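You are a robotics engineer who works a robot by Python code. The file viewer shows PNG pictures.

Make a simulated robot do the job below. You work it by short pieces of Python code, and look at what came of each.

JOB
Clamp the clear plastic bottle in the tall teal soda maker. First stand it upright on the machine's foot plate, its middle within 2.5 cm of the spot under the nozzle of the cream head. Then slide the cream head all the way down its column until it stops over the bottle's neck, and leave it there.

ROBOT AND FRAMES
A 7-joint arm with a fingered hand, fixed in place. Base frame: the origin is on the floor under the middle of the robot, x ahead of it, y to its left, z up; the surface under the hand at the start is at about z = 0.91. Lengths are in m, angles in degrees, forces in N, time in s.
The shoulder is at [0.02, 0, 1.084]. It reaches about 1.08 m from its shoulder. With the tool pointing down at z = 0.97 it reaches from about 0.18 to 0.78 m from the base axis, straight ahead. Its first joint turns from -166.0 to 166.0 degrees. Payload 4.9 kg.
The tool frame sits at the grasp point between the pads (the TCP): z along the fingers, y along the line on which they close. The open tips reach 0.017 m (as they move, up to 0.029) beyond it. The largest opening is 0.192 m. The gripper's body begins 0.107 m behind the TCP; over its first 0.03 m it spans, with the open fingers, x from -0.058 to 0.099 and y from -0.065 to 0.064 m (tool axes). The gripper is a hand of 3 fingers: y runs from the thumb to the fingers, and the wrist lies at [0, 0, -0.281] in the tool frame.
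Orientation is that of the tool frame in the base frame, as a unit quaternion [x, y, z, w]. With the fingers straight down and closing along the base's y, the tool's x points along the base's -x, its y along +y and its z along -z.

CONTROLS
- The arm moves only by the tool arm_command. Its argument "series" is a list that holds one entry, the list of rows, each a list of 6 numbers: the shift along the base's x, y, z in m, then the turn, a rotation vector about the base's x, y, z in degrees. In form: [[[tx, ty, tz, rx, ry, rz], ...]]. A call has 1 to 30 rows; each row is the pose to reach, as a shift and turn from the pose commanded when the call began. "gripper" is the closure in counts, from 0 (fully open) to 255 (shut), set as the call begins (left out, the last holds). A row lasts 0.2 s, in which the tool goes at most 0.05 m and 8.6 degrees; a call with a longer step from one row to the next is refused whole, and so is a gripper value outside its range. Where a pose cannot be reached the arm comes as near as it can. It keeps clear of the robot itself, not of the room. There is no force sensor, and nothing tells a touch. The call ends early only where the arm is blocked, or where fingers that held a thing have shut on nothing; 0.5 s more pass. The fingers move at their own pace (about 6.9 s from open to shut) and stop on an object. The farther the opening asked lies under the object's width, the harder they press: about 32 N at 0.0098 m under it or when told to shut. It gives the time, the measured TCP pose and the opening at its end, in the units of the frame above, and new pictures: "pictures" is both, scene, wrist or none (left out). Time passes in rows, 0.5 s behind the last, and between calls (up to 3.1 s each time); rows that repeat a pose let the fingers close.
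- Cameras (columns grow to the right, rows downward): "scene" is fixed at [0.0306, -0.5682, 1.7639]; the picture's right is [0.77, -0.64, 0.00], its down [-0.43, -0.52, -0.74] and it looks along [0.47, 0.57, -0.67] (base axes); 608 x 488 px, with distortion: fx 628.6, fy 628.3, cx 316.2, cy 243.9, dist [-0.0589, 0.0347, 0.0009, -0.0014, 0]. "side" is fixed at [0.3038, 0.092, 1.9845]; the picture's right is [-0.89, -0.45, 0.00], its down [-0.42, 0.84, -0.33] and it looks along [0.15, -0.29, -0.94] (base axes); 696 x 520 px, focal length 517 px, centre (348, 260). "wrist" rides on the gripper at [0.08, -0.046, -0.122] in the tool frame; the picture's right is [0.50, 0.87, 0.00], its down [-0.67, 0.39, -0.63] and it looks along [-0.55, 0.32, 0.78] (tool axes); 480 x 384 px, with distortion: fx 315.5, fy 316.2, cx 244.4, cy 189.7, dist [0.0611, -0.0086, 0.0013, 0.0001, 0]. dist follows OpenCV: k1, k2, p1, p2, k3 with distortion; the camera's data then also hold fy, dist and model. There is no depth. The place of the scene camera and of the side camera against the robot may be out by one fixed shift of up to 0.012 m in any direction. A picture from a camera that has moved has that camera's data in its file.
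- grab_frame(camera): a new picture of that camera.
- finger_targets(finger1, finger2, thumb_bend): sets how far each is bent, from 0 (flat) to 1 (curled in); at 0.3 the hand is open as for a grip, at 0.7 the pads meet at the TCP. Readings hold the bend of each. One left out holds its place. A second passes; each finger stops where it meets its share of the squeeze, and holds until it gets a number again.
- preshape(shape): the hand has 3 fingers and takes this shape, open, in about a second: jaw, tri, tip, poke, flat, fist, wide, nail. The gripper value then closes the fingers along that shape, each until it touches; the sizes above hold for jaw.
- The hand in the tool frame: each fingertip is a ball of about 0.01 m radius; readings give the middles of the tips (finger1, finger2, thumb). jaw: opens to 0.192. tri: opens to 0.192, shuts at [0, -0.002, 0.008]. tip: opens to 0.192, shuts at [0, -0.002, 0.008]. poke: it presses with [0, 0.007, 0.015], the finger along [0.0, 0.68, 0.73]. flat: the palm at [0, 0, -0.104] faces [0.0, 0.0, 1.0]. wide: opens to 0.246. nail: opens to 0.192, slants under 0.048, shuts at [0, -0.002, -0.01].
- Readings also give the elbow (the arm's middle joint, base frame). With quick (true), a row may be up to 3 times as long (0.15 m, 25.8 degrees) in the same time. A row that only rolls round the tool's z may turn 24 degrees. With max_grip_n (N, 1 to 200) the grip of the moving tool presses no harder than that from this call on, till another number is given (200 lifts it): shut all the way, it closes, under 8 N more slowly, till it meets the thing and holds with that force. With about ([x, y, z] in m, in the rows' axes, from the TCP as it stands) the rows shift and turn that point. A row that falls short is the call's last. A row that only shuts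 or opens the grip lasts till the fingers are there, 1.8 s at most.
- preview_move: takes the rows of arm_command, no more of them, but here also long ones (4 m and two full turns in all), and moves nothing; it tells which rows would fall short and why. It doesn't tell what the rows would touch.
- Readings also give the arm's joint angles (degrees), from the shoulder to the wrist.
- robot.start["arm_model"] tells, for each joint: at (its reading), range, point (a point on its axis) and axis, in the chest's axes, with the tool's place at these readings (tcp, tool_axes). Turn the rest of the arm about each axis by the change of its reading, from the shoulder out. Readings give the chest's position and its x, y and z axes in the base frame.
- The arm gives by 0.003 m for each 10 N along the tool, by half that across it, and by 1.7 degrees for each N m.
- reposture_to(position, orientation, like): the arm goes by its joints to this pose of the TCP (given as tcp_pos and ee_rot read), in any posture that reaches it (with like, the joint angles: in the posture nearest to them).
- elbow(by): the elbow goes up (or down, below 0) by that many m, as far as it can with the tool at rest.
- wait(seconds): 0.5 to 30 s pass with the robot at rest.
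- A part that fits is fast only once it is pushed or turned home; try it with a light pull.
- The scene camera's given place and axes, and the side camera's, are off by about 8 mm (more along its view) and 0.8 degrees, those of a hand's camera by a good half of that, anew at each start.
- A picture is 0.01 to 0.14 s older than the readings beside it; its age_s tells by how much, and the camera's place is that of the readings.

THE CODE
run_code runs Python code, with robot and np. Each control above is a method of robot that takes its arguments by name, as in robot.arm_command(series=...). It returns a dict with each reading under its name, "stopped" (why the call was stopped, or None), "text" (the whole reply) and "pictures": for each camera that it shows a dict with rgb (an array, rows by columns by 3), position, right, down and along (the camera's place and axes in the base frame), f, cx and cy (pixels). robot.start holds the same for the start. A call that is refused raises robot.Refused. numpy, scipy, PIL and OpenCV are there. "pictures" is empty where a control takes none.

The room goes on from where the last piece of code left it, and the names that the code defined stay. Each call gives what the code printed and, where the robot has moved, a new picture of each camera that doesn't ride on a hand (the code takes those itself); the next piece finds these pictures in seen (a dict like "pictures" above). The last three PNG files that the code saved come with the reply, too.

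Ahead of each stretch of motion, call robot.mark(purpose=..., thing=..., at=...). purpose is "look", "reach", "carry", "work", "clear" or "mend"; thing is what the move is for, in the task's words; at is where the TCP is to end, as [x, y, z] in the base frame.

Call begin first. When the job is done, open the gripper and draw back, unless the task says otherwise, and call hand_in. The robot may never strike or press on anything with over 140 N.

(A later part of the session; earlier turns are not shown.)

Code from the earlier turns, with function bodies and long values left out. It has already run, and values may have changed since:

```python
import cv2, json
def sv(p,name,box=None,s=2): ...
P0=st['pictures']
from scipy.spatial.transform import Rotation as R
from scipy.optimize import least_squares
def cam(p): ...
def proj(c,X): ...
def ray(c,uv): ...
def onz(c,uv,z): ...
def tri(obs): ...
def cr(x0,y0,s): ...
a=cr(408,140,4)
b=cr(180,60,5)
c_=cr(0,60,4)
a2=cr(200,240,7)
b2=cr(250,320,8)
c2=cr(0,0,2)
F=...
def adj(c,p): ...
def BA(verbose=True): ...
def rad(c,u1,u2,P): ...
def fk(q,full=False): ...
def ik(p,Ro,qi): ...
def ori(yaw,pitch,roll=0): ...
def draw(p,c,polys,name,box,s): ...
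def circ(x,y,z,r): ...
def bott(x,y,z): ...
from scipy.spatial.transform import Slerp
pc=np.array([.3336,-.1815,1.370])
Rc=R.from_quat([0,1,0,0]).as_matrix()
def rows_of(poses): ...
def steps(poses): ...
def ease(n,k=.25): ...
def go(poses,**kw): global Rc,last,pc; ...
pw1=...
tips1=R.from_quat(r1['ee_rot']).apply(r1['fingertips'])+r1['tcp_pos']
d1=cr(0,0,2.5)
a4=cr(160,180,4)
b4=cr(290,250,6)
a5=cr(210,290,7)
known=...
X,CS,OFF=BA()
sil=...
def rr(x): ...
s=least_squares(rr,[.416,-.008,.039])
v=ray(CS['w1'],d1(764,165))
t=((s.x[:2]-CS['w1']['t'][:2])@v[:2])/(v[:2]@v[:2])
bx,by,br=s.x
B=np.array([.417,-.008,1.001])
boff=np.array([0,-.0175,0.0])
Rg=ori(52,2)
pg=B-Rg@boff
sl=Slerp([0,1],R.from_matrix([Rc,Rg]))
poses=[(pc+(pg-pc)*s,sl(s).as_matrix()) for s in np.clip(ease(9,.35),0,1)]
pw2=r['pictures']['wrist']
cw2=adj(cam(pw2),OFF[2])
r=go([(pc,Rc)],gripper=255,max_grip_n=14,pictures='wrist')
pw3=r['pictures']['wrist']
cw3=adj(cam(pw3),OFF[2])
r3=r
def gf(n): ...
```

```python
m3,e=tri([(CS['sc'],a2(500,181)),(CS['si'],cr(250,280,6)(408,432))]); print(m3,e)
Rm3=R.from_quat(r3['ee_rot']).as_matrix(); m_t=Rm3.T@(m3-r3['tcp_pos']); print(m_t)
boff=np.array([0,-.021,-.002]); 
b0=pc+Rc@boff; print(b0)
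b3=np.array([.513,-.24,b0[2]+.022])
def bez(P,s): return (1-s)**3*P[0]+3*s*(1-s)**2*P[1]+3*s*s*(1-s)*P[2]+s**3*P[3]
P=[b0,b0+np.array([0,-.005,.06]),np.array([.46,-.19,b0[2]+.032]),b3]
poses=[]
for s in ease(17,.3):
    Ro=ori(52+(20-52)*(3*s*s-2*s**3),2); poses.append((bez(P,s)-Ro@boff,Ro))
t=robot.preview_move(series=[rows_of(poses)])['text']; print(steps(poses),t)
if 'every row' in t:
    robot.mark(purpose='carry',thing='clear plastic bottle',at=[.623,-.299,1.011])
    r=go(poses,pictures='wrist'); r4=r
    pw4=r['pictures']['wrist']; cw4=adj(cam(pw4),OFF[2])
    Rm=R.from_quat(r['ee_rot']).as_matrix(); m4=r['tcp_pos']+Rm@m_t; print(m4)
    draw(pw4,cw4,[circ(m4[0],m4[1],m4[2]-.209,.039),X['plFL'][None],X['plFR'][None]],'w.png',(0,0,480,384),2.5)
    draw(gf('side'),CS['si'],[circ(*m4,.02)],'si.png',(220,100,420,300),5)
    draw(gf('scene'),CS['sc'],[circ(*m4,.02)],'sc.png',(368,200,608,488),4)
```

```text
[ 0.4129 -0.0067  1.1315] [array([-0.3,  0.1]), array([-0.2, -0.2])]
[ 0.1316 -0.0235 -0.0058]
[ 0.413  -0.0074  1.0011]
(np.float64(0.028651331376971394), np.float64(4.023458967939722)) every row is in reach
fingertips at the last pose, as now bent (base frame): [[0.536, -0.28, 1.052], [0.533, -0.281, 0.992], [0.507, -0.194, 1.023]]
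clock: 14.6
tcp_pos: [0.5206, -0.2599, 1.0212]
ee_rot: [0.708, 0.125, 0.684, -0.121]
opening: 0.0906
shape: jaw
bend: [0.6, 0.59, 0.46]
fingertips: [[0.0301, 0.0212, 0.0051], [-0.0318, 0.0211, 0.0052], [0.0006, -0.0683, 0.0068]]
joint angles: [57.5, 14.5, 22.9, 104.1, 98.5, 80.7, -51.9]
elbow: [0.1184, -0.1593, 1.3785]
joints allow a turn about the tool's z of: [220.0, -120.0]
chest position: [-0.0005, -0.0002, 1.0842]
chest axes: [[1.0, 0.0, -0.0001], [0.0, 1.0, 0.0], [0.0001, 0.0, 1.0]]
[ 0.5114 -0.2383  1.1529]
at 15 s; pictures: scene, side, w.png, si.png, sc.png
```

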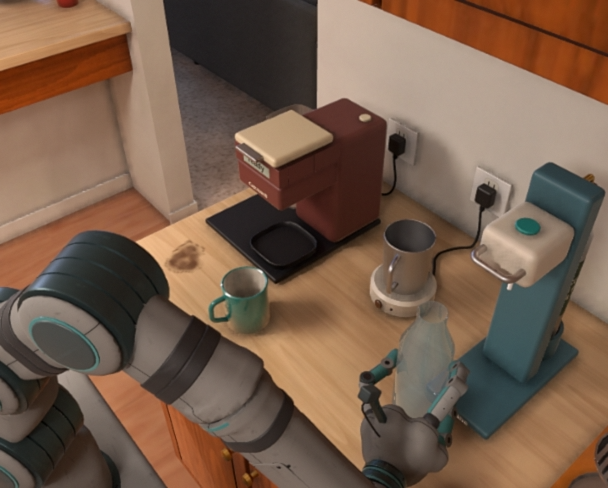

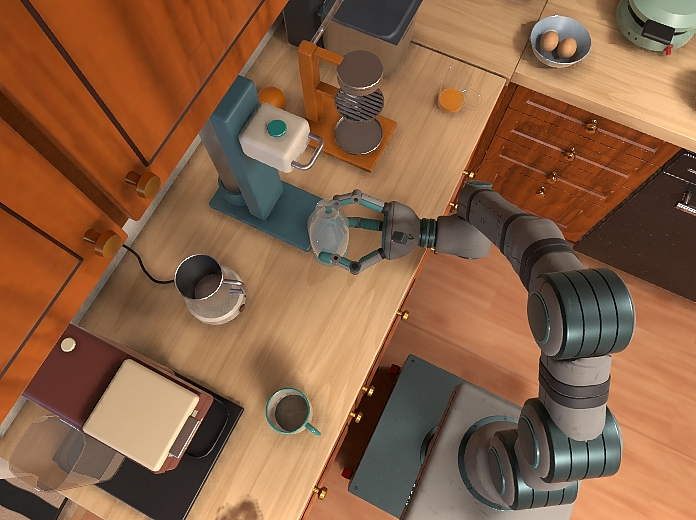

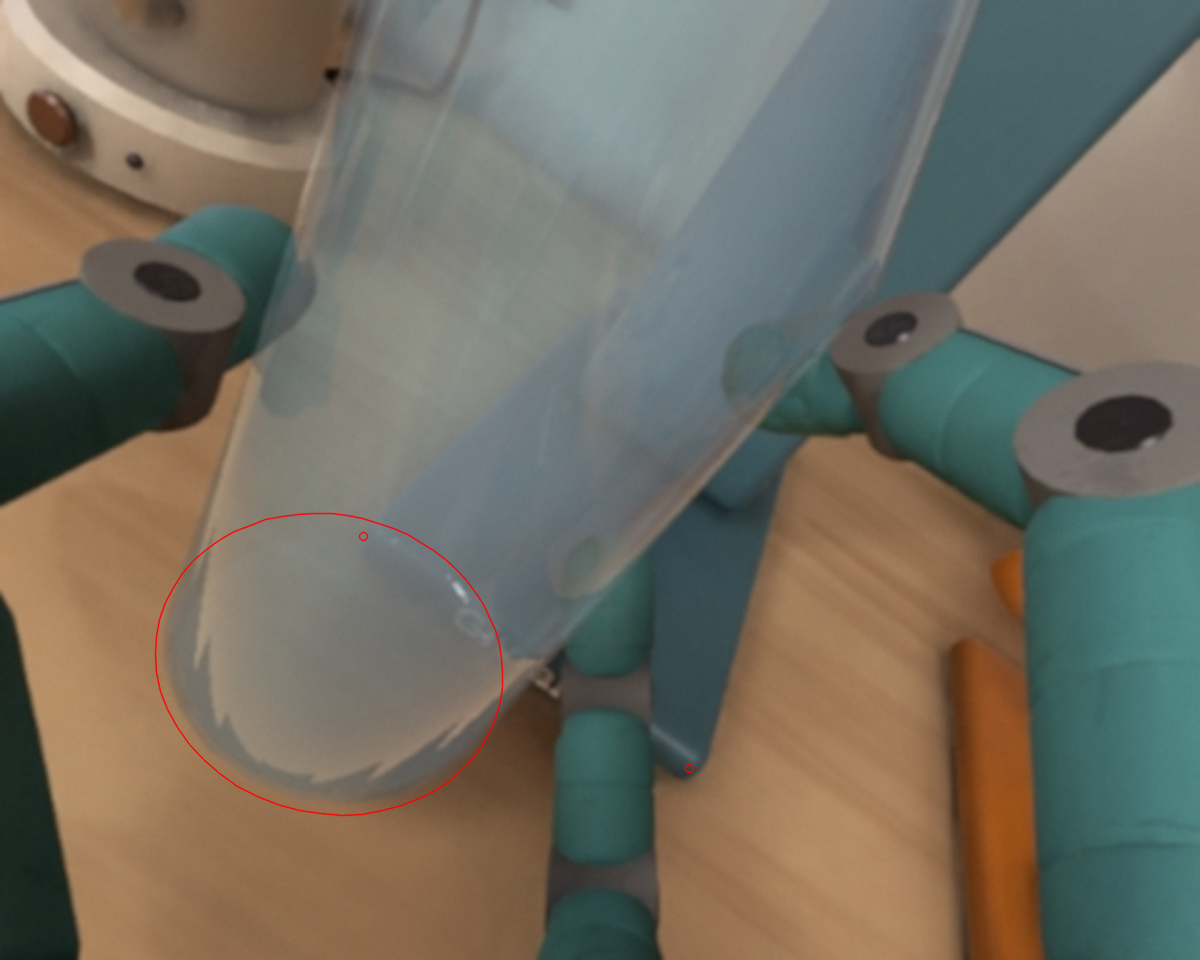

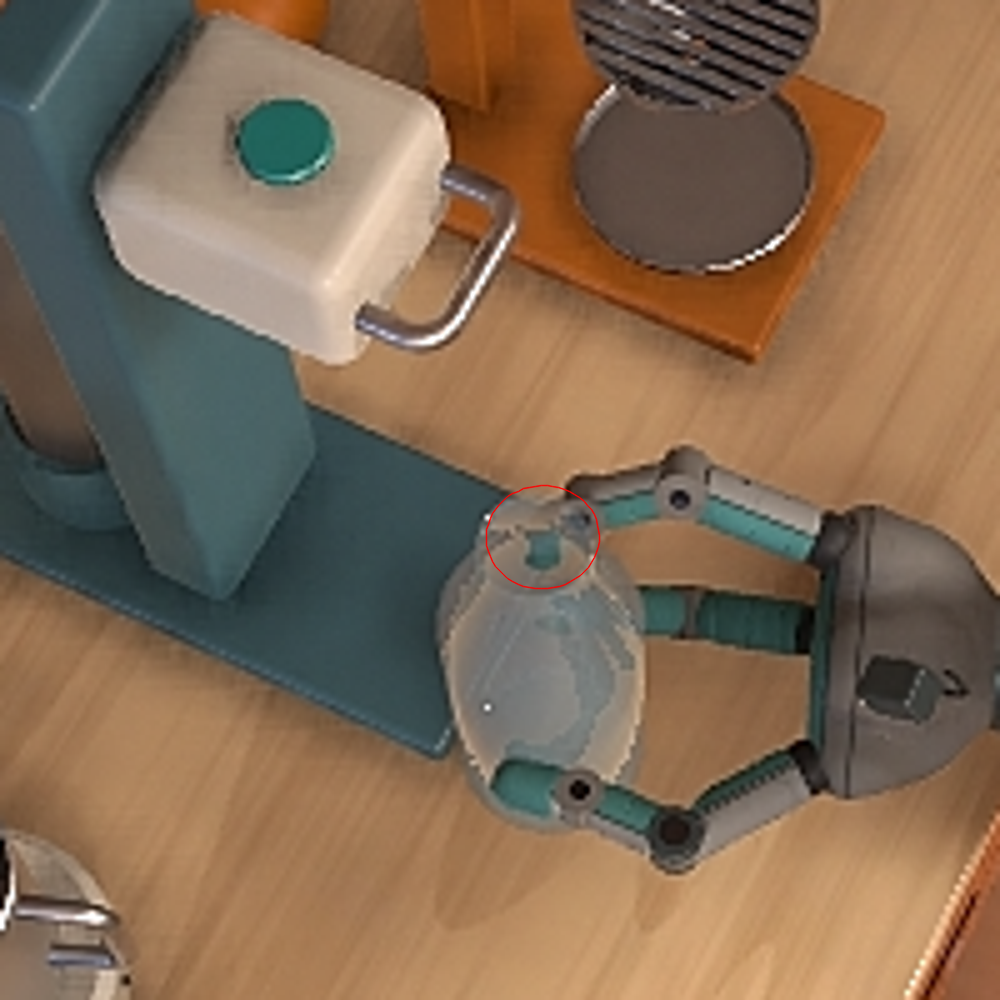

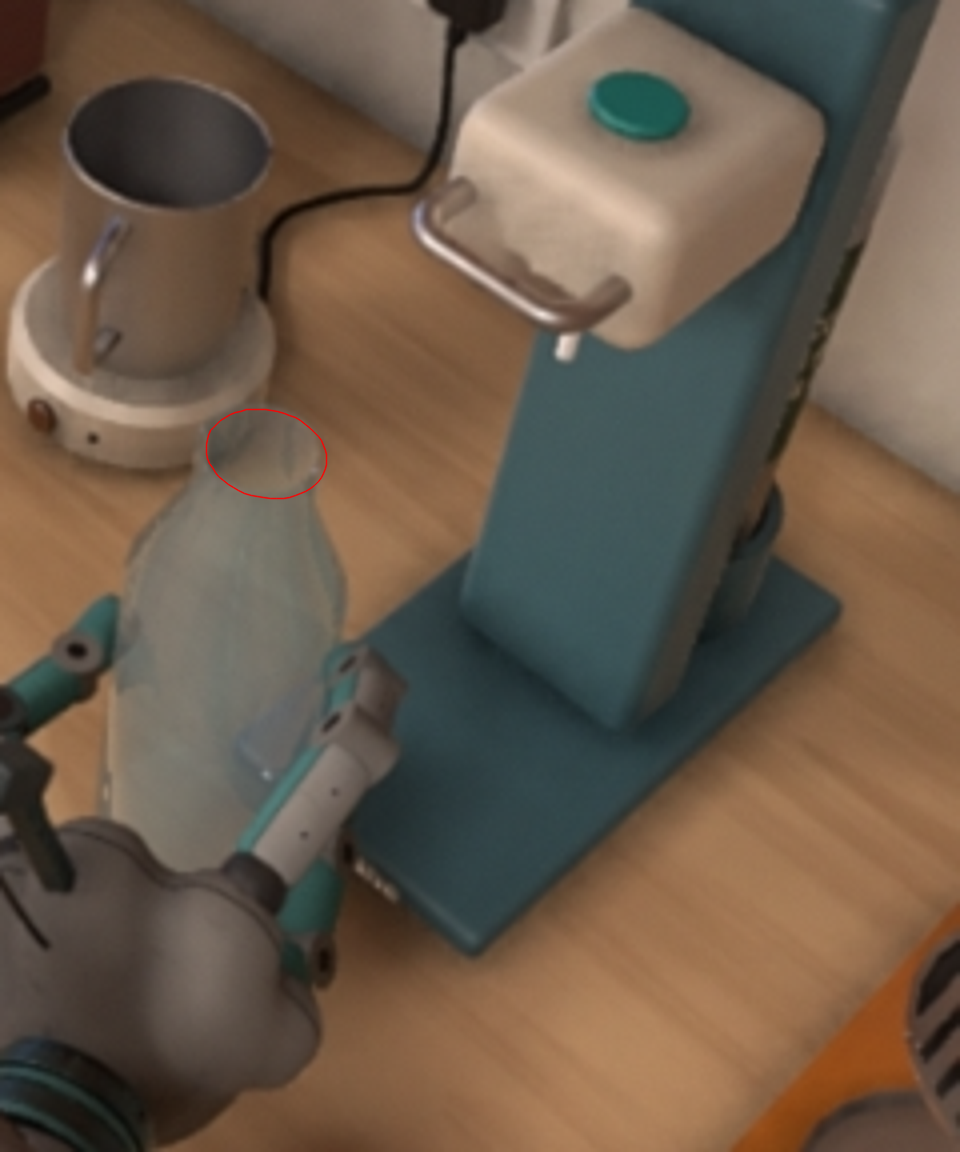

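```python
boff=np.array([0,-.0245,-.001]); b0=pc+Rc@boff
NZ=np.array([.618,-.279])
P=[b0,np.array([.54,-.262,1.0205]),np.array([.58,-.279,1.0205]),np.r_[NZ,1.0205]]
poses=[]
for s in ease(11,.35):
    Ro=ori(20+(10-20)*s,2); poses.append((bez(P,s)-Ro@boff,Ro))
for z in (1.017,1.014,1.012): poses.append((np.r_[NZ,z]-Ro@boff,Ro))
t=robot.preview_move(series=[rows_of(poses)])['text']; print(steps(poses),t,poses[-1][0])
if 'every row' in t:
    robot.mark(purpose='carry',thing='clear plastic bottle',at=poses[-1][0].tolist())
    r=go(poses,pictures='wrist'); r5=r
    pw5=r['pictures']['wrist']; cw5=adj(cam(pw5),OFF[2])
    draw(pw5,cw5,[circ(*NZ,.934,.039),X['plFL'][None],X['plFR'][None]],'w.png',(0,0,480,384),2.5)
    draw(gf('side'),CS['si'],[circ(*NZ,.934,.039)],'si.png',(220,100,420,300),5)
    draw(gf('scene'),CS['sc'],[circ(*NZ,1.143,.02)],'sc.png',(368,200,608,488),4)
```

```text
(np.float64(0.015992164541664935), np.float64(1.3974591651542687)) every row is in reach
fingertips at the last pose, as now bent (base frame): [[0.633, -0.323, 1.042], [0.631, -0.323, 0.98], [0.618, -0.235, 1.012]] [ 0.6232 -0.303   1.012 ]
clock: 17.7
tcp_pos: [0.6236, -0.3036, 1.015]
ee_rot: [0.716, 0.061, 0.692, -0.063]
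opening: 0.0905
shape: jaw
bend: [0.59, 0.59, 0.46]
fingertips: [[0.0301, 0.0212, 0.0051], [-0.0318, 0.0211, 0.0052], [0.0006, -0.0683, 0.0068]]
joint angles: [50.2, 21.3, 22.3, 94.9, 111.9, 69.4, -51.8]
elbow: [0.1616, -0.1696, 1.3544]
joints allow a turn about the tool's z of: [220.0, -120.0]
chest position: [-0.0006, -0.0002, 1.0842]
chest axes: [[1.0, 0.0, 0.0001], [0.0, 1.0, 0.0], [-0.0001, 0.0, 1.0]]
at 18 s; pictures: scene, side, w.png, si.png, sc.png
```

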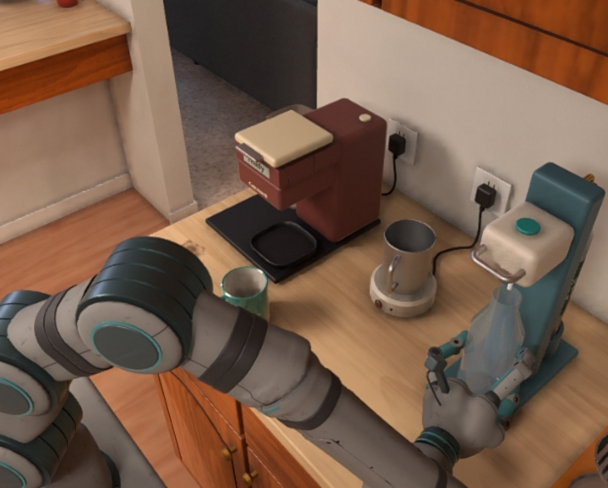

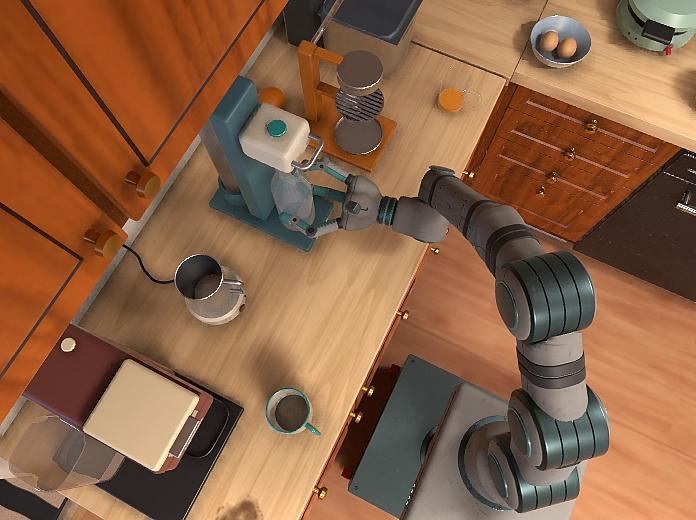

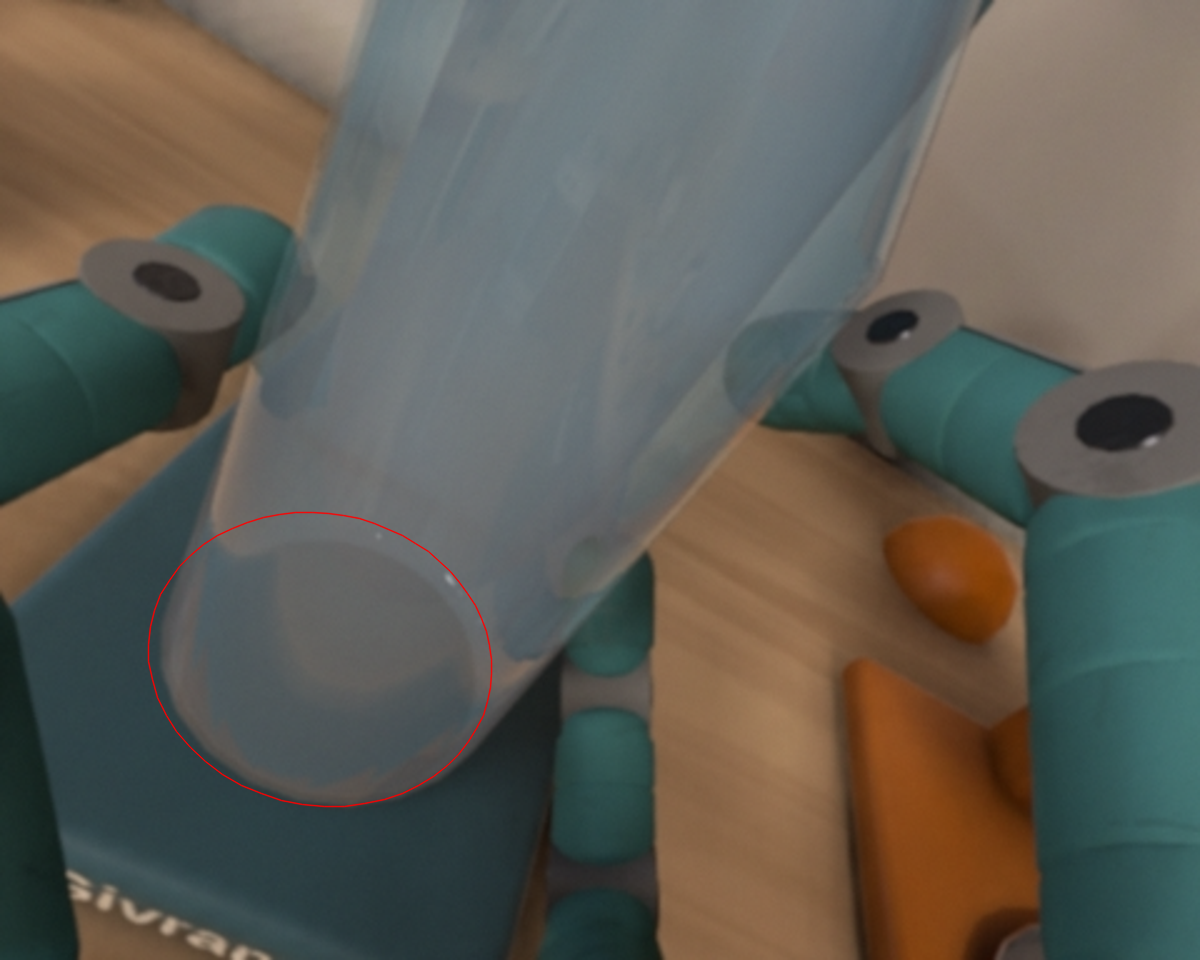

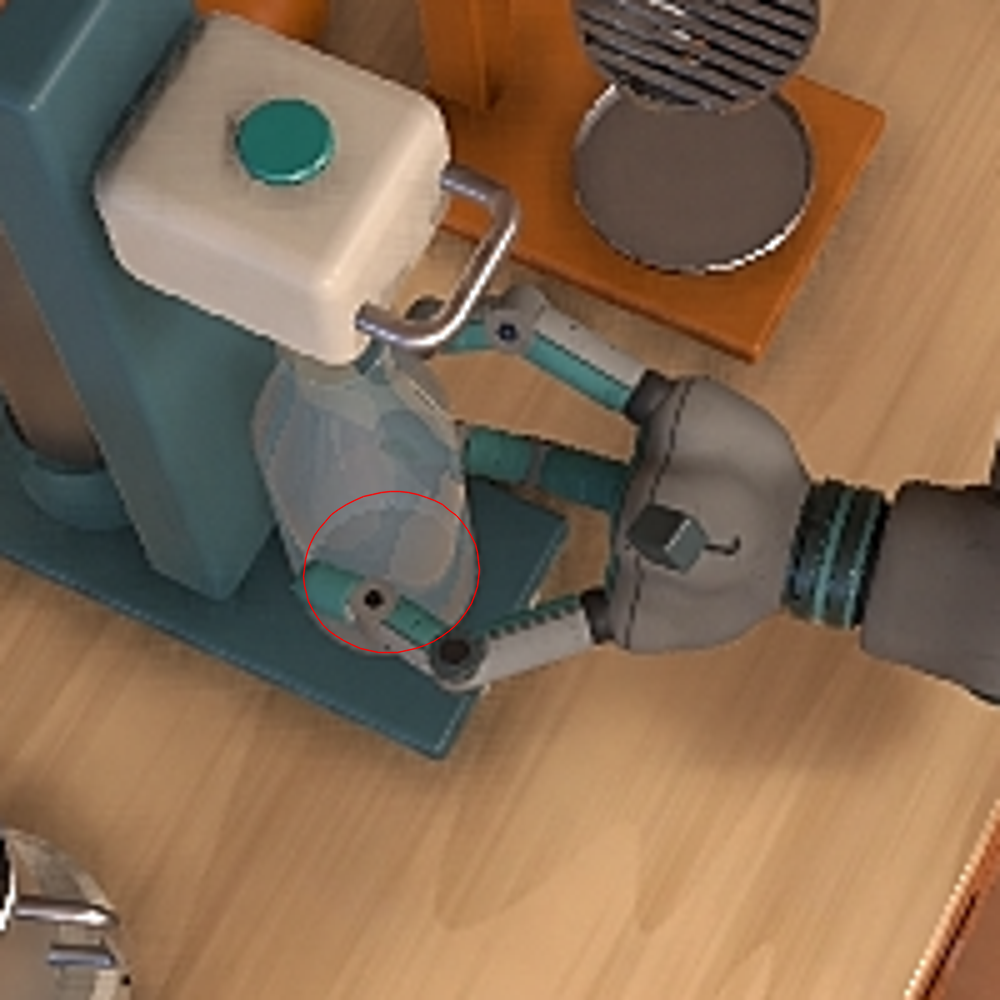

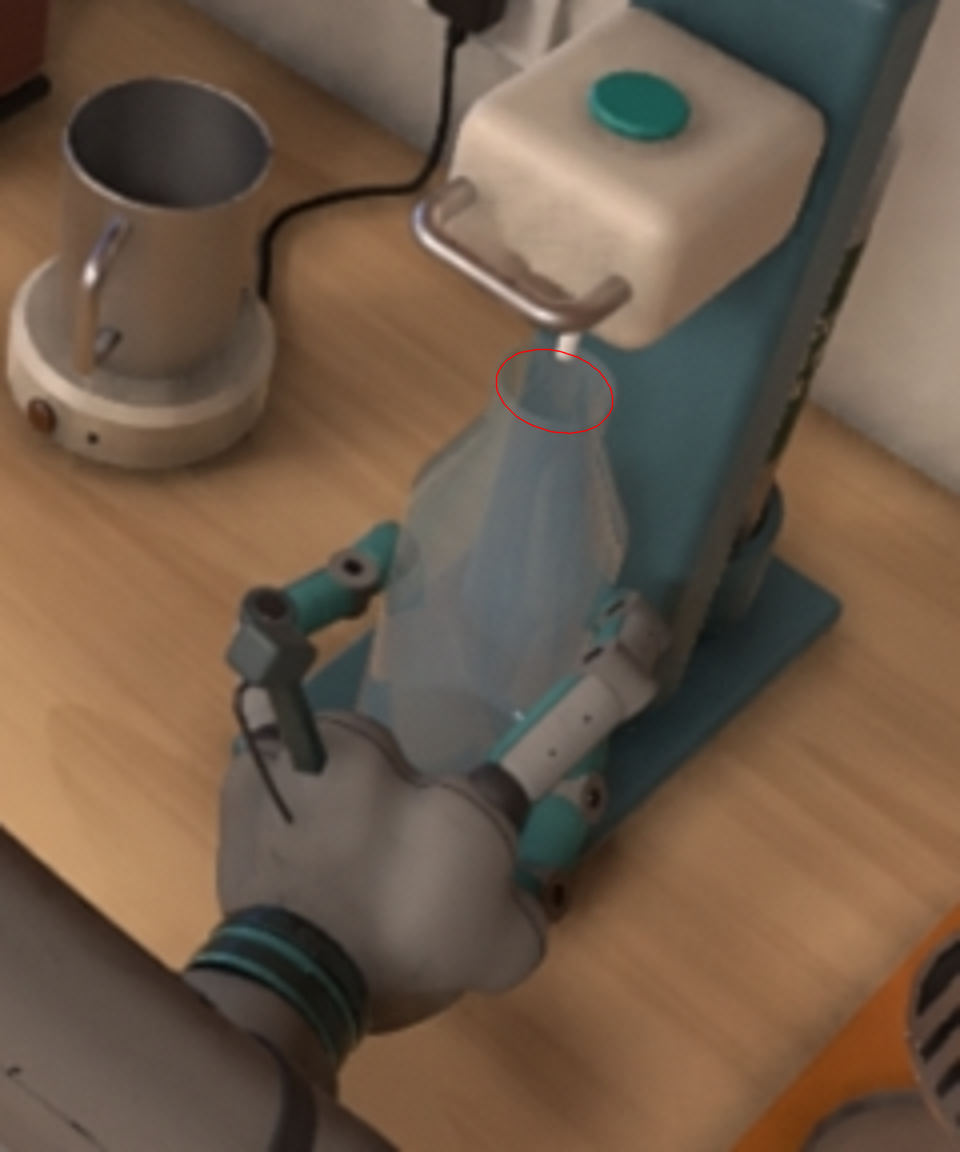

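```python
zt=Rc[:,2].copy(); p0_=pc.copy(); R0_=Rc.copy()
pb=p0_-zt*.08+np.array([0,.004,.008])
back=[(p0_,R0_)]+[(p0_+(pb-p0_)*s,R0_) for s in ease(6,.35)]
ph=np.array([.512,-.279,1.245])
P=[pb,pb+np.array([-.04,0,.025]),np.array([.495,-.285,1.19]),ph]
up=[(bez(P,s),ori(10*(1-s),2+2*s,-90*s)) for s in ease(15,.22)]
t=robot.preview_move(series=[rows_of(back+up+[(np.array([.556,-.279,1.245]),up[-1][1]),(np.array([.556,-.279,1.14]),up[-1][1])])])['text']; print(steps(back+up),t)
for p,Ro in up[::2]:
    T=np.array([[.067,.039,.008],[-.067,.039,.008],[0,-.078,.008]])@Ro.T+p; print(p,T[:,0].max()+.011,T[:,2].min()-.012,T[:,2].max()+.012)
if 'every row' in t:
    robot.mark(purpose='clear',thing='clear plastic bottle',at=pb.tolist())
    r=go(back,gripper=74)
    if not r['stopped']:
        robot.mark(purpose='reach',thing='cream head',at=[.556,-.279,1.245])
        r=go(up,gripper=160,pictures='wrist'); r6=r
        pw6=r['pictures']['wrist']; cw6=adj(cam(pw6),OFF[2])
        draw(pw6,cw6,[circ(*NZ,1.146,.02),X['hL'][None],X['hR'][None],X['noz'][None],np.array([[.553,-.255,1.2385],[.553,-.302,1.2385]])],'w.png',(0,0,480,384),2.5)
        draw(gf('side'),CS['si'],[circ(*NZ,.936,.039)],'si.png',(220,100,420,300),5)
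        draw(gf('scene'),CS['sc'],[circ(*NZ,1.146,.02)],'sc.png',(368,200,608,488),4)
```

```text
(np.float64(0.023929627166797494), np.float64(7.689112754124681)) every row is in reach
fingertips at the last pose, as now bent (base frame): [[0.563, -0.249, 1.161], [0.563, -0.311, 1.161], [0.558, -0.279, 1.072]]
[ 0.543  -0.3128  1.0238] 0.570655170995749 0.9453481236505268 1.103236794837018
[ 0.5318 -0.3118  1.0359] 0.5575093330228382 0.9648434885886645 1.120514467363481
[ 0.5175 -0.3071  1.0684] 0.5424963106208356 1.0127320202553913 1.1572388547108905
[ 0.5084 -0.3001  1.1111] 0.5330216401387082 1.0473910740430015 1.1986761233074728
[ 0.5042 -0.2922  1.1579] 0.5279782500137895 1.0805008671503165 1.238829881182689
[ 0.505  -0.2849  1.2028] 0.5276448475092783 1.116306951770083 1.2720913324094758
[ 0.5096 -0.2801  1.2358] 0.5314615569919205 1.1456950038904756 1.2914605267361223
[ 0.512 -0.279  1.245] 0.5337010148780995 1.1546319522897808 1.2953469461701803
clock: 20.2
tcp_pos: [0.5438, -0.3124, 1.0208]
ee_rot: [0.717, 0.063, 0.692, -0.061]
opening: 0.1383
shape: jaw
bend: [0.42, 0.42, 0.41]
fingertips: [[0.0671, 0.0393, 0.0081], [-0.067, 0.0386, 0.008], [0.0003, -0.0774, 0.0082]]
joint angles: [58.0, 15.0, 23.8, 101.9, 105.9, 74.6, -52.4]
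elbow: [0.1211, -0.1633, 1.3761]
joints allow a turn about the tool's z of: [220.0, -120.0]
chest position: [-0.0006, -0.0002, 1.0842]
chest axes: [[1.0, 0.0, 0.0], [0.0, 1.0, 0.0], [0.0, 0.0, 1.0]]
clock: 23.6
tcp_pos: [0.5099, -0.278, 1.2459]
ee_rot: [0.516, 0.519, 0.483, 0.481]
opening: 0.0728
shape: jaw
bend: [0.55, 0.55, 0.55]
fingertips: [[0.0393, 0.0225, 0.007], [-0.0387, 0.0233, 0.0071], [-0.0001, -0.046, 0.007]]
joint angles: [54.8, -19.1, 14.1, 115.4, 99.2, 55.9, -112.0]
elbow: [-0.0003, 0.03, 1.4364]
joints allow a turn about the tool's z of: [280.0, -60.0]
chest position: [-0.0006, -0.0002, 1.0842]
chest axes: [[1.0, 0.0, 0.0], [0.0, 1.0, 0.0], [0.0, 0.0, 1.0]]
at 24 s; pictures: scene, side, w.png, si.png, sc.png
```

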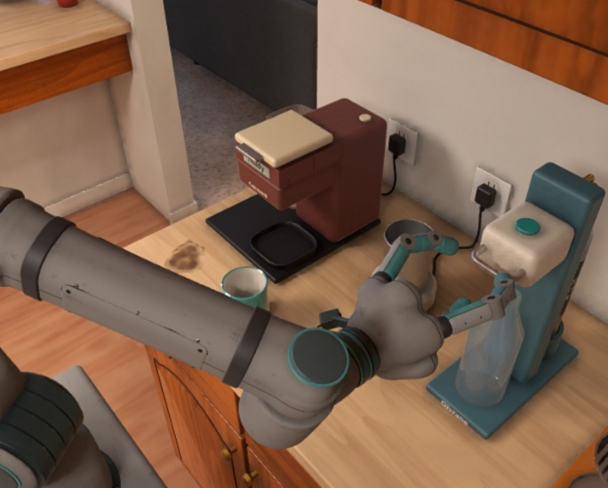

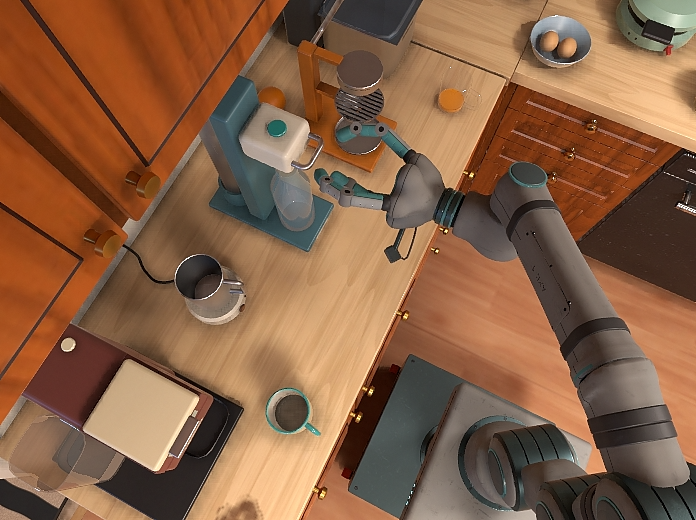

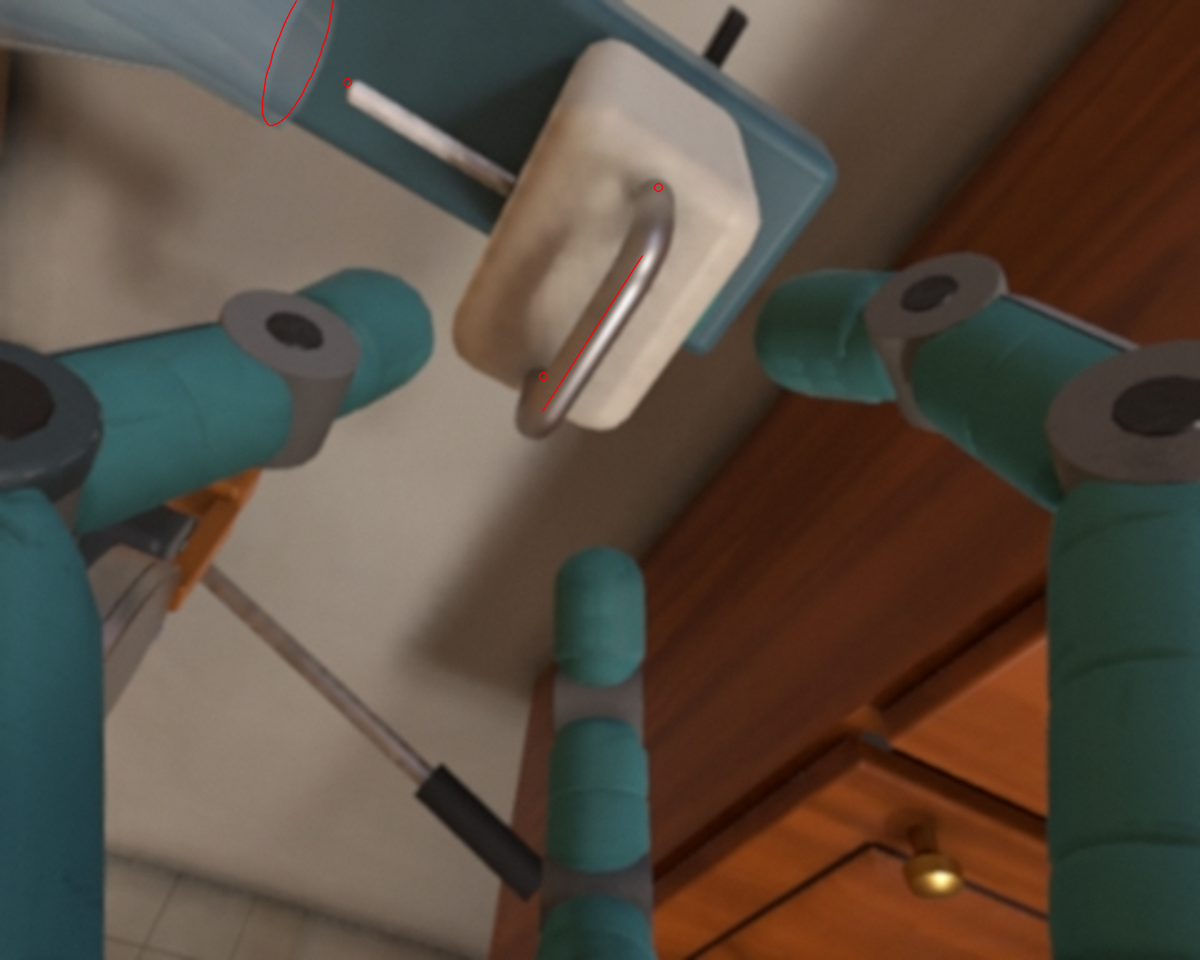

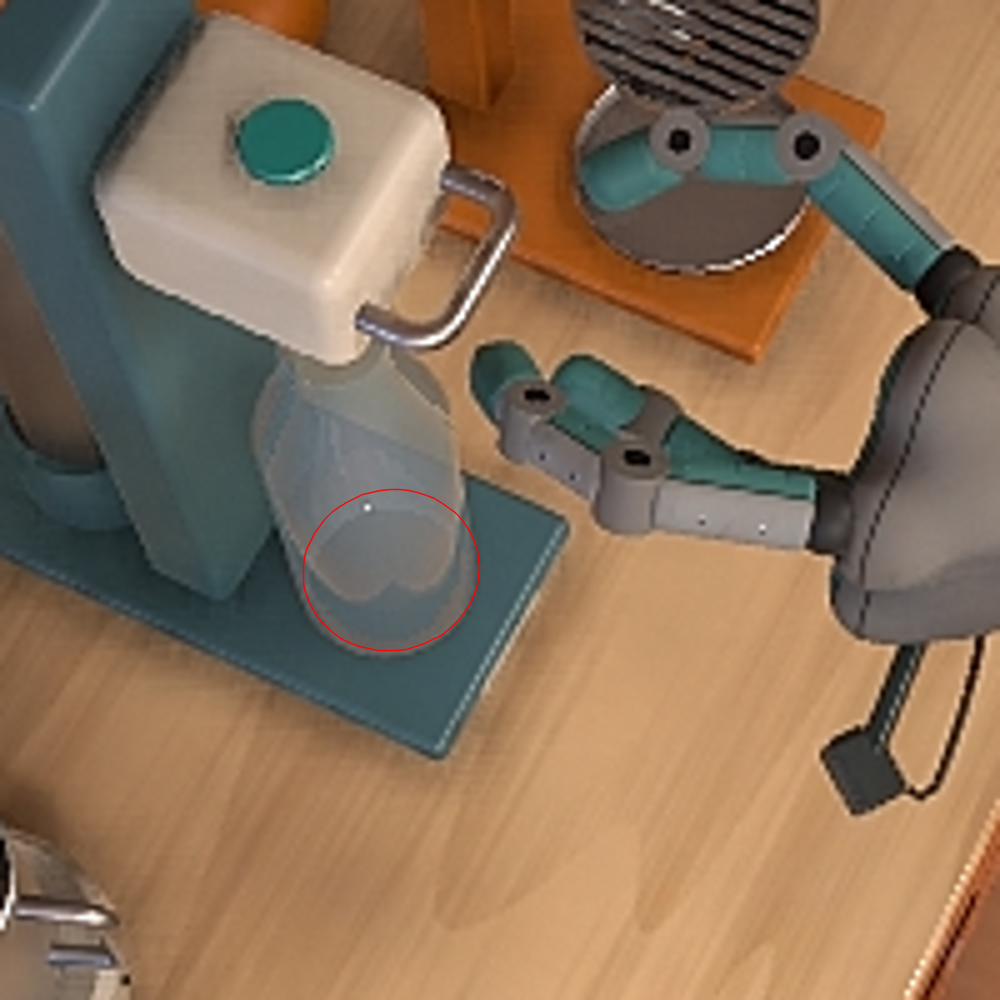

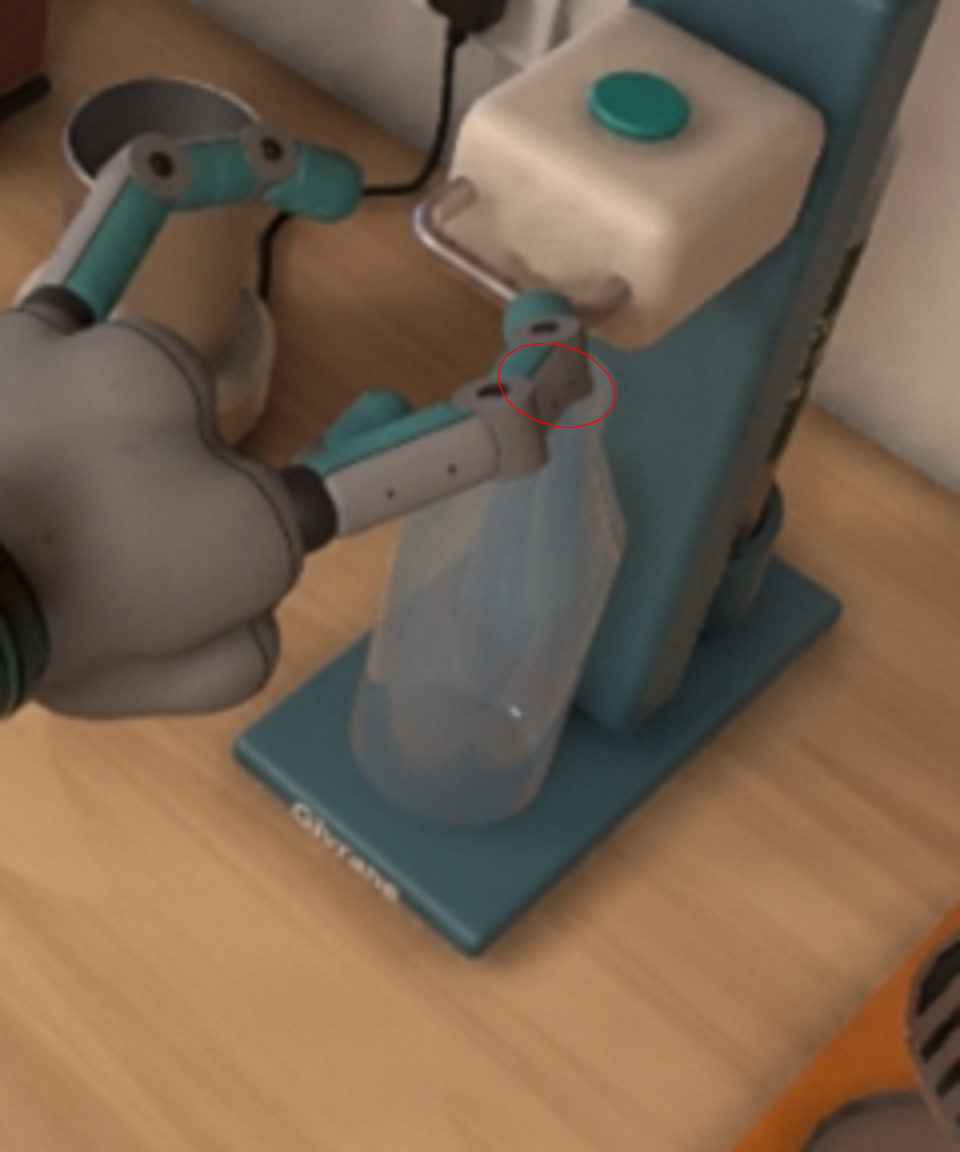

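```python
obs=[(cw6,d1(640,262)),(cw6,d1(598,326)),(cw6,d1(555,392)),(CS['si'],b(680,470)),(CS['sc'],a(330,515))]
def rr(x):
    o=[]
    for c,uv in obs:
        v=ray(c,uv)[[0,2]]; v/=np.linalg.norm(v); d=x-c['t'][[0,2]]; o.append(v[0]*d[1]-v[1]*d[0])
    return o
s=least_squares(rr,[.553,1.238]); print('bar',s.x,s.fun)
def onax(c,uv,i,val):
    v=ray(c,uv); return c['t']+v*(val-c['t'][i])/v[i]
print('cam',cw6['t'])
print('head bottom',onax(cw6,d1(515,185),0,.6),onax(cw6,d1(578,62),1,-.245),onax(cw6,d1(460,305),0,.59))
print('noz',tri([(cw6,d1(352,89)),(CS['sc'],a(404,597)),(CS['w'],c_(301,568))]))
print('bottle base',tri([(CS['si'],cr(220,100,5)(387,573)),(CS['sc'],cr(368,200,4)(448,748))]))
print(R.from_matrix(Rc).as_quat())
```

```text
bar [0.5529 1.2389] [-0.0001  0.0001  0.0003  0.0005 -0.0005]
cam [ 0.3877 -0.1977  1.2075]
head bottom [ 0.6    -0.2729  1.2089] [ 0.6299 -0.245   1.2096] [ 0.59   -0.3067  1.21  ]
noz (array([ 0.6165, -0.2794,  1.1608]), [array([-0.3, -0.4]), array([-0.3,  0. ]), array([-0.5,  0.2])])
bottle base (array([ 0.6202, -0.2785,  0.9298]), [array([0. , 0.1]), array([ 0.1, -0. ])])
[0.5171 0.5171 0.4822 0.4822]
at 24 s; pictures: none, as the robot has not moved
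```

```python
pt=np.array([.5515,-.279,1.2445]); p0_=pc.copy()
robot.mark(purpose='reach',thing='cream head',at=pt.tolist())
r=go([(p0_+(pt-p0_)*s,Rc) for s in ease(5,.4)],gripper=180)
if not r['stopped']:
    r=go([(pc,Rc)],gripper=255,max_grip_n=22,pictures='wrist'); r7=r
    pw7=r['pictures']['wrist']; sv(pw7,'w.png',s=2.5)
    draw(gf('side'),CS['si'],[X['btn'][None]],'si.png',(220,100,420,300),5)
    draw(gf('scene'),CS['sc'],[X['btn'][None]],'sc.png',(368,200,608,488),4)
```

```text
clock: 24.9
tcp_pos: [0.5516, -0.2797, 1.2425]
ee_rot: [0.517, 0.518, 0.483, 0.481]
opening: 0.056
shape: jaw
bend: [0.58, 0.58, 0.58]
fingertips: [[0.0333, 0.019, 0.0071], [-0.033, 0.0188, 0.0083], [0.0, -0.0382, 0.0085]]
joint angles: [50.2, -15.0, 14.8, 111.2, 101.8, 51.8, -113.6]
elbow: [0.014, 0.0058, 1.4398]
joints allow a turn about the tool's z of: [280.0, -60.0]
chest position: [-0.0006, -0.0002, 1.0842]
chest axes: [[1.0, 0.0, 0.0], [0.0, 1.0, 0.0], [0.0, 0.0, 1.0]]
clock: 27.8
tcp_pos: [0.5536, -0.279, 1.2439]
ee_rot: [0.516, 0.518, 0.484, 0.481]
opening: 0.0026
shape: jaw
bend: [0.7, 0.7, 0.68]
fingertips: [[0.0084, 0.0042, 0.0074], [-0.0064, 0.004, 0.0076], [0.0, -0.0132, 0.0076]]
joint angles: [50.0, -14.8, 14.8, 110.9, 102.1, 51.6, -113.7]
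elbow: [0.0135, 0.0092, 1.4399]
joints allow a turn about the tool's z of: [280.0, -60.0]
chest position: [-0.0004, -0.0002, 1.0842]
chest axes: [[1.0, 0.0, -0.0002], [0.0, 1.0, 0.0], [0.0002, 0.0, 1.0]]
at 28 s; pictures: scene, side, w.png, si.png, sc.png
```

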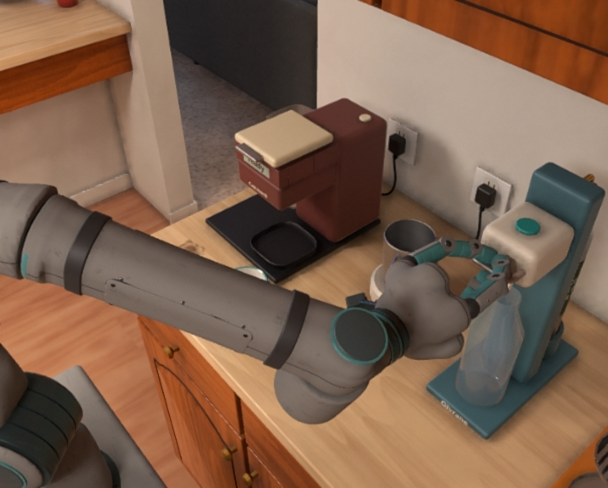

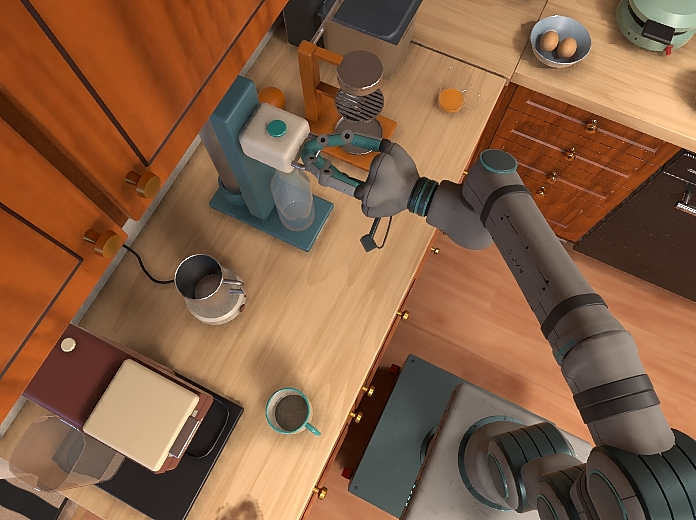

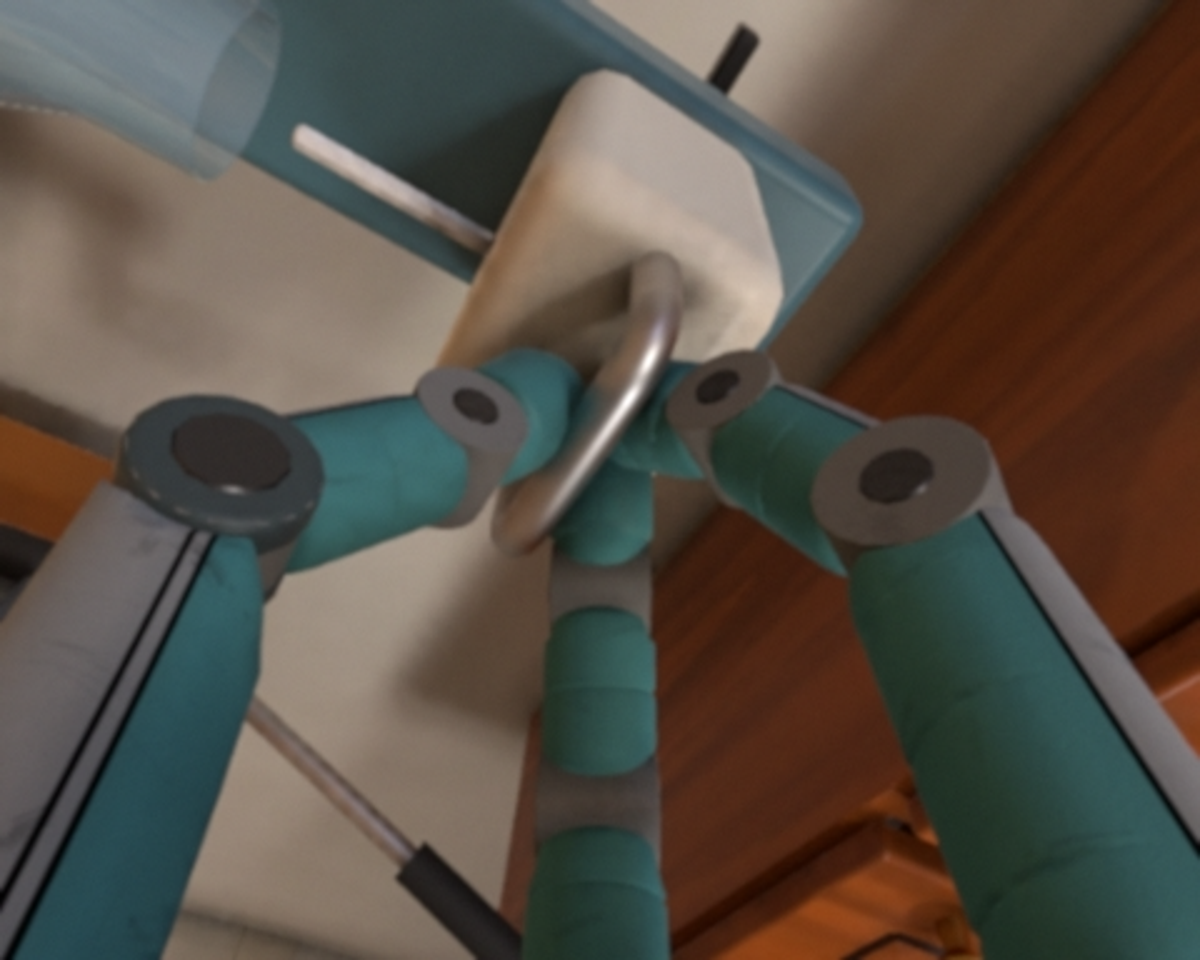

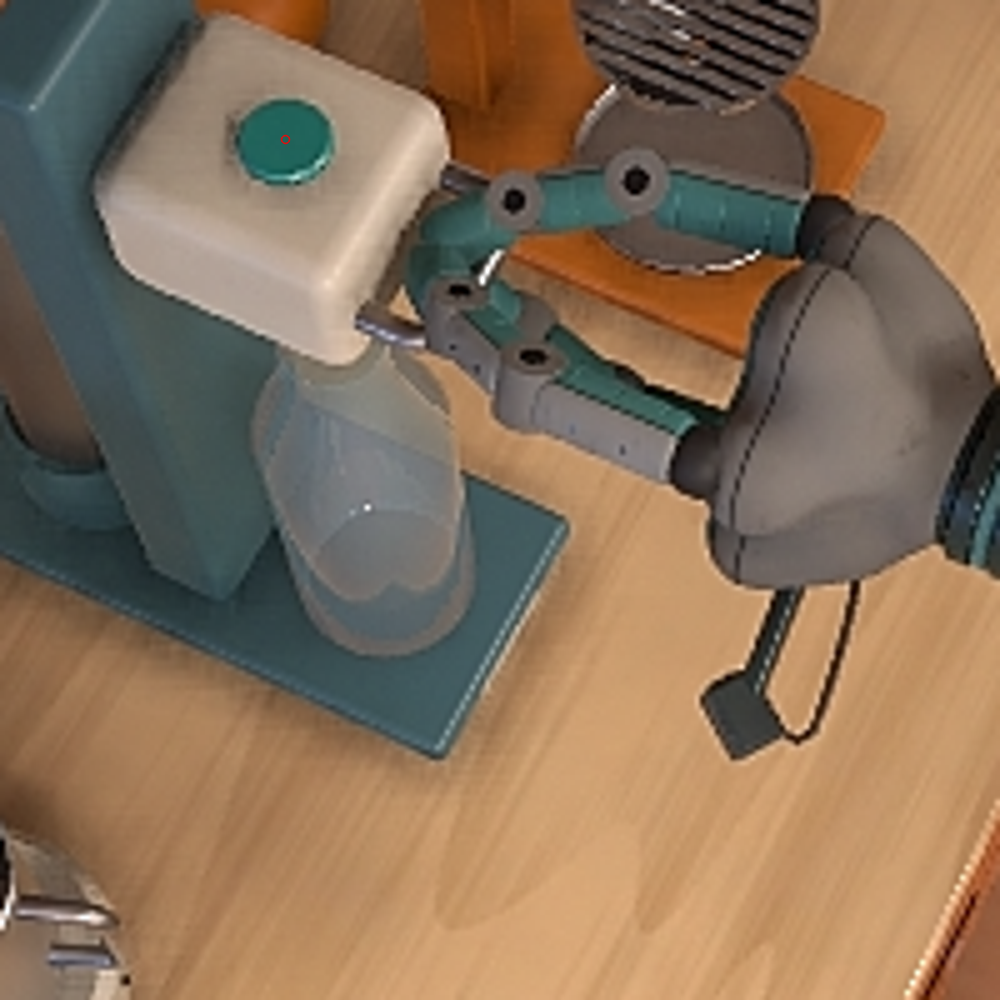

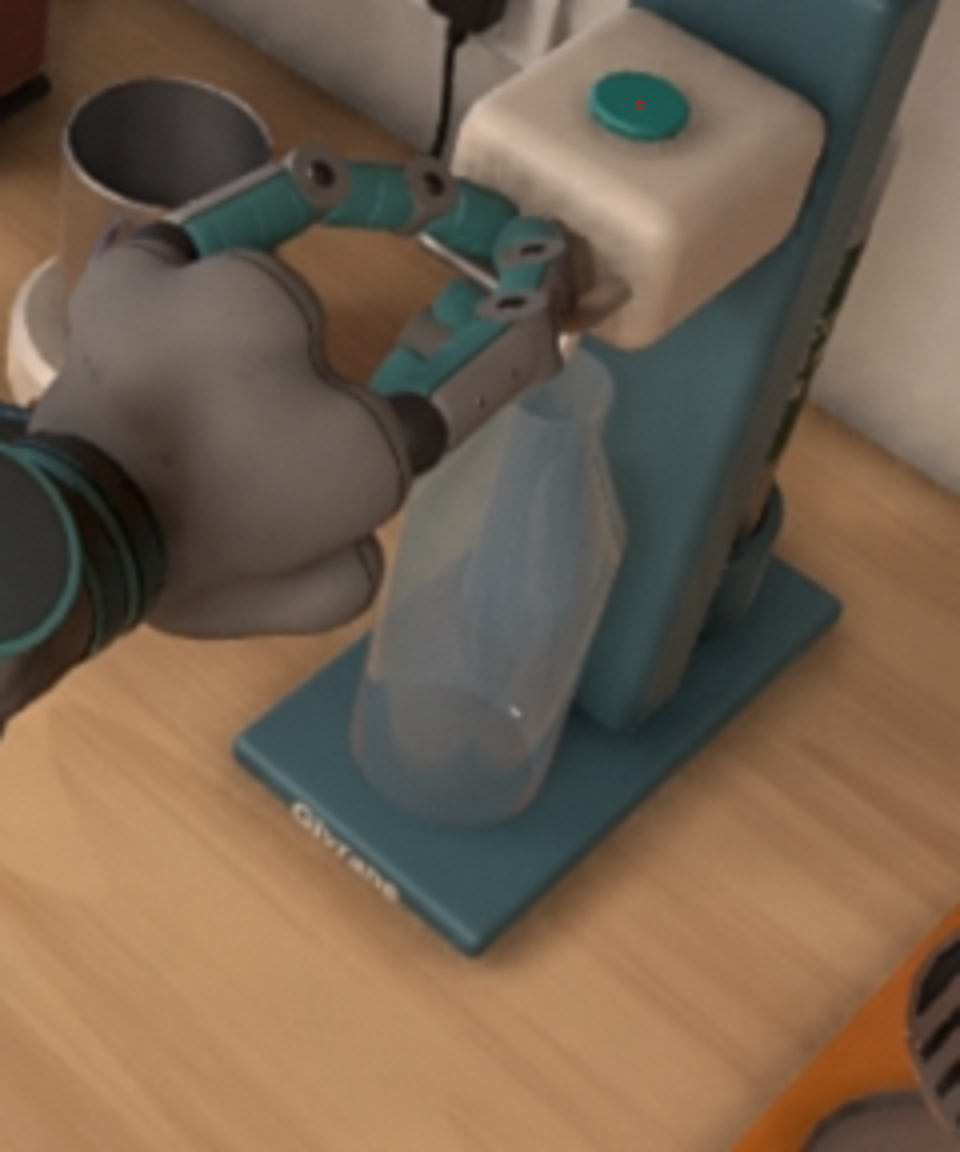

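```python
def btn(p,c):
    im=np.asarray(p['rgb']).astype(float); uv=proj(c,[X['btn'],X['btn']-[0,0,.11]])
    x0,y0=(uv.min(0)-16).astype(int); x1,y1=(uv.max(0)+16).astype(int)
    s=im[y0:y1,x0:x1]; m=((s[...,1]>2.0*s[...,0])&(s[...,1]>s[...,2]*1.02)&(s[...,1]>55)).astype(np.uint8)
    n,lab,stt,cen=cv2.connectedComponentsWithStats(m); k=1+np.argmax(stt[1:,4]); return cen[k]+[x0,y0]
def head(ps=None):
    ps=ps or {'scene':gf('scene'),'side':gf('side')}
    return tri([(CS['sc'],btn(ps['scene'],CS['sc'])),(CS['si'],btn(ps['side'],CS['si']))])[0]
H0=head(P0); print(H0,head()-H0)
p0_=pc.copy(); pd=np.array([.5545,-.279,1.2445-.060])
robot.mark(purpose='work',thing='cream head',at=[.5545,-.279,1.175])
r=go([(p0_+(pd-p0_)*np.array([min(1,s*6),1,s]),Rc) for s in ease(11,.3)],pictures='wrist')
print(pc,head()-H0)
sv(r['pictures']['wrist'],'w.png',s=2.5)
draw(gf('side'),CS['si'],[X['plFL'][None],X['colL'][None]],'si.png',(220,100,420,300),5)
draw(gf('scene'),CS['sc'],[X['plFR'][None],X['colR'][None]],'sc.png',(368,160,608,448),4)
```

```text
[ 0.62   -0.279   1.2719] [ 0.     -0.0001 -0.0001]
clock: 30.3
tcp_pos: [0.5572, -0.2791, 1.1822]
ee_rot: [0.517, 0.519, 0.483, 0.479]
opening: 0.0026
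shape: jaw
bend: [0.71, 0.71, 0.68]
fingertips: [[0.008, 0.0038, 0.0068], [-0.0051, 0.0028, 0.0076], [0.0, -0.0132, 0.0076]]
joint angles: [50.7, -12.0, 19.9, 112.0, 107.8, 54.6, -124.0]
elbow: [0.0393, -0.0178, 1.435]
joints allow a turn about the tool's z of: [290.0, -50.0]
chest position: [-0.0004, -0.0002, 1.0842]
chest axes: [[1.0, 0.0, -0.0002], [0.0, 1.0, 0.0], [0.0002, 0.0, 1.0]]
[ 0.5545 -0.279   1.1845] [-0.      0.0002 -0.0615]
at 30 s; pictures: scene, side, w.png, si.png, sc.png
```

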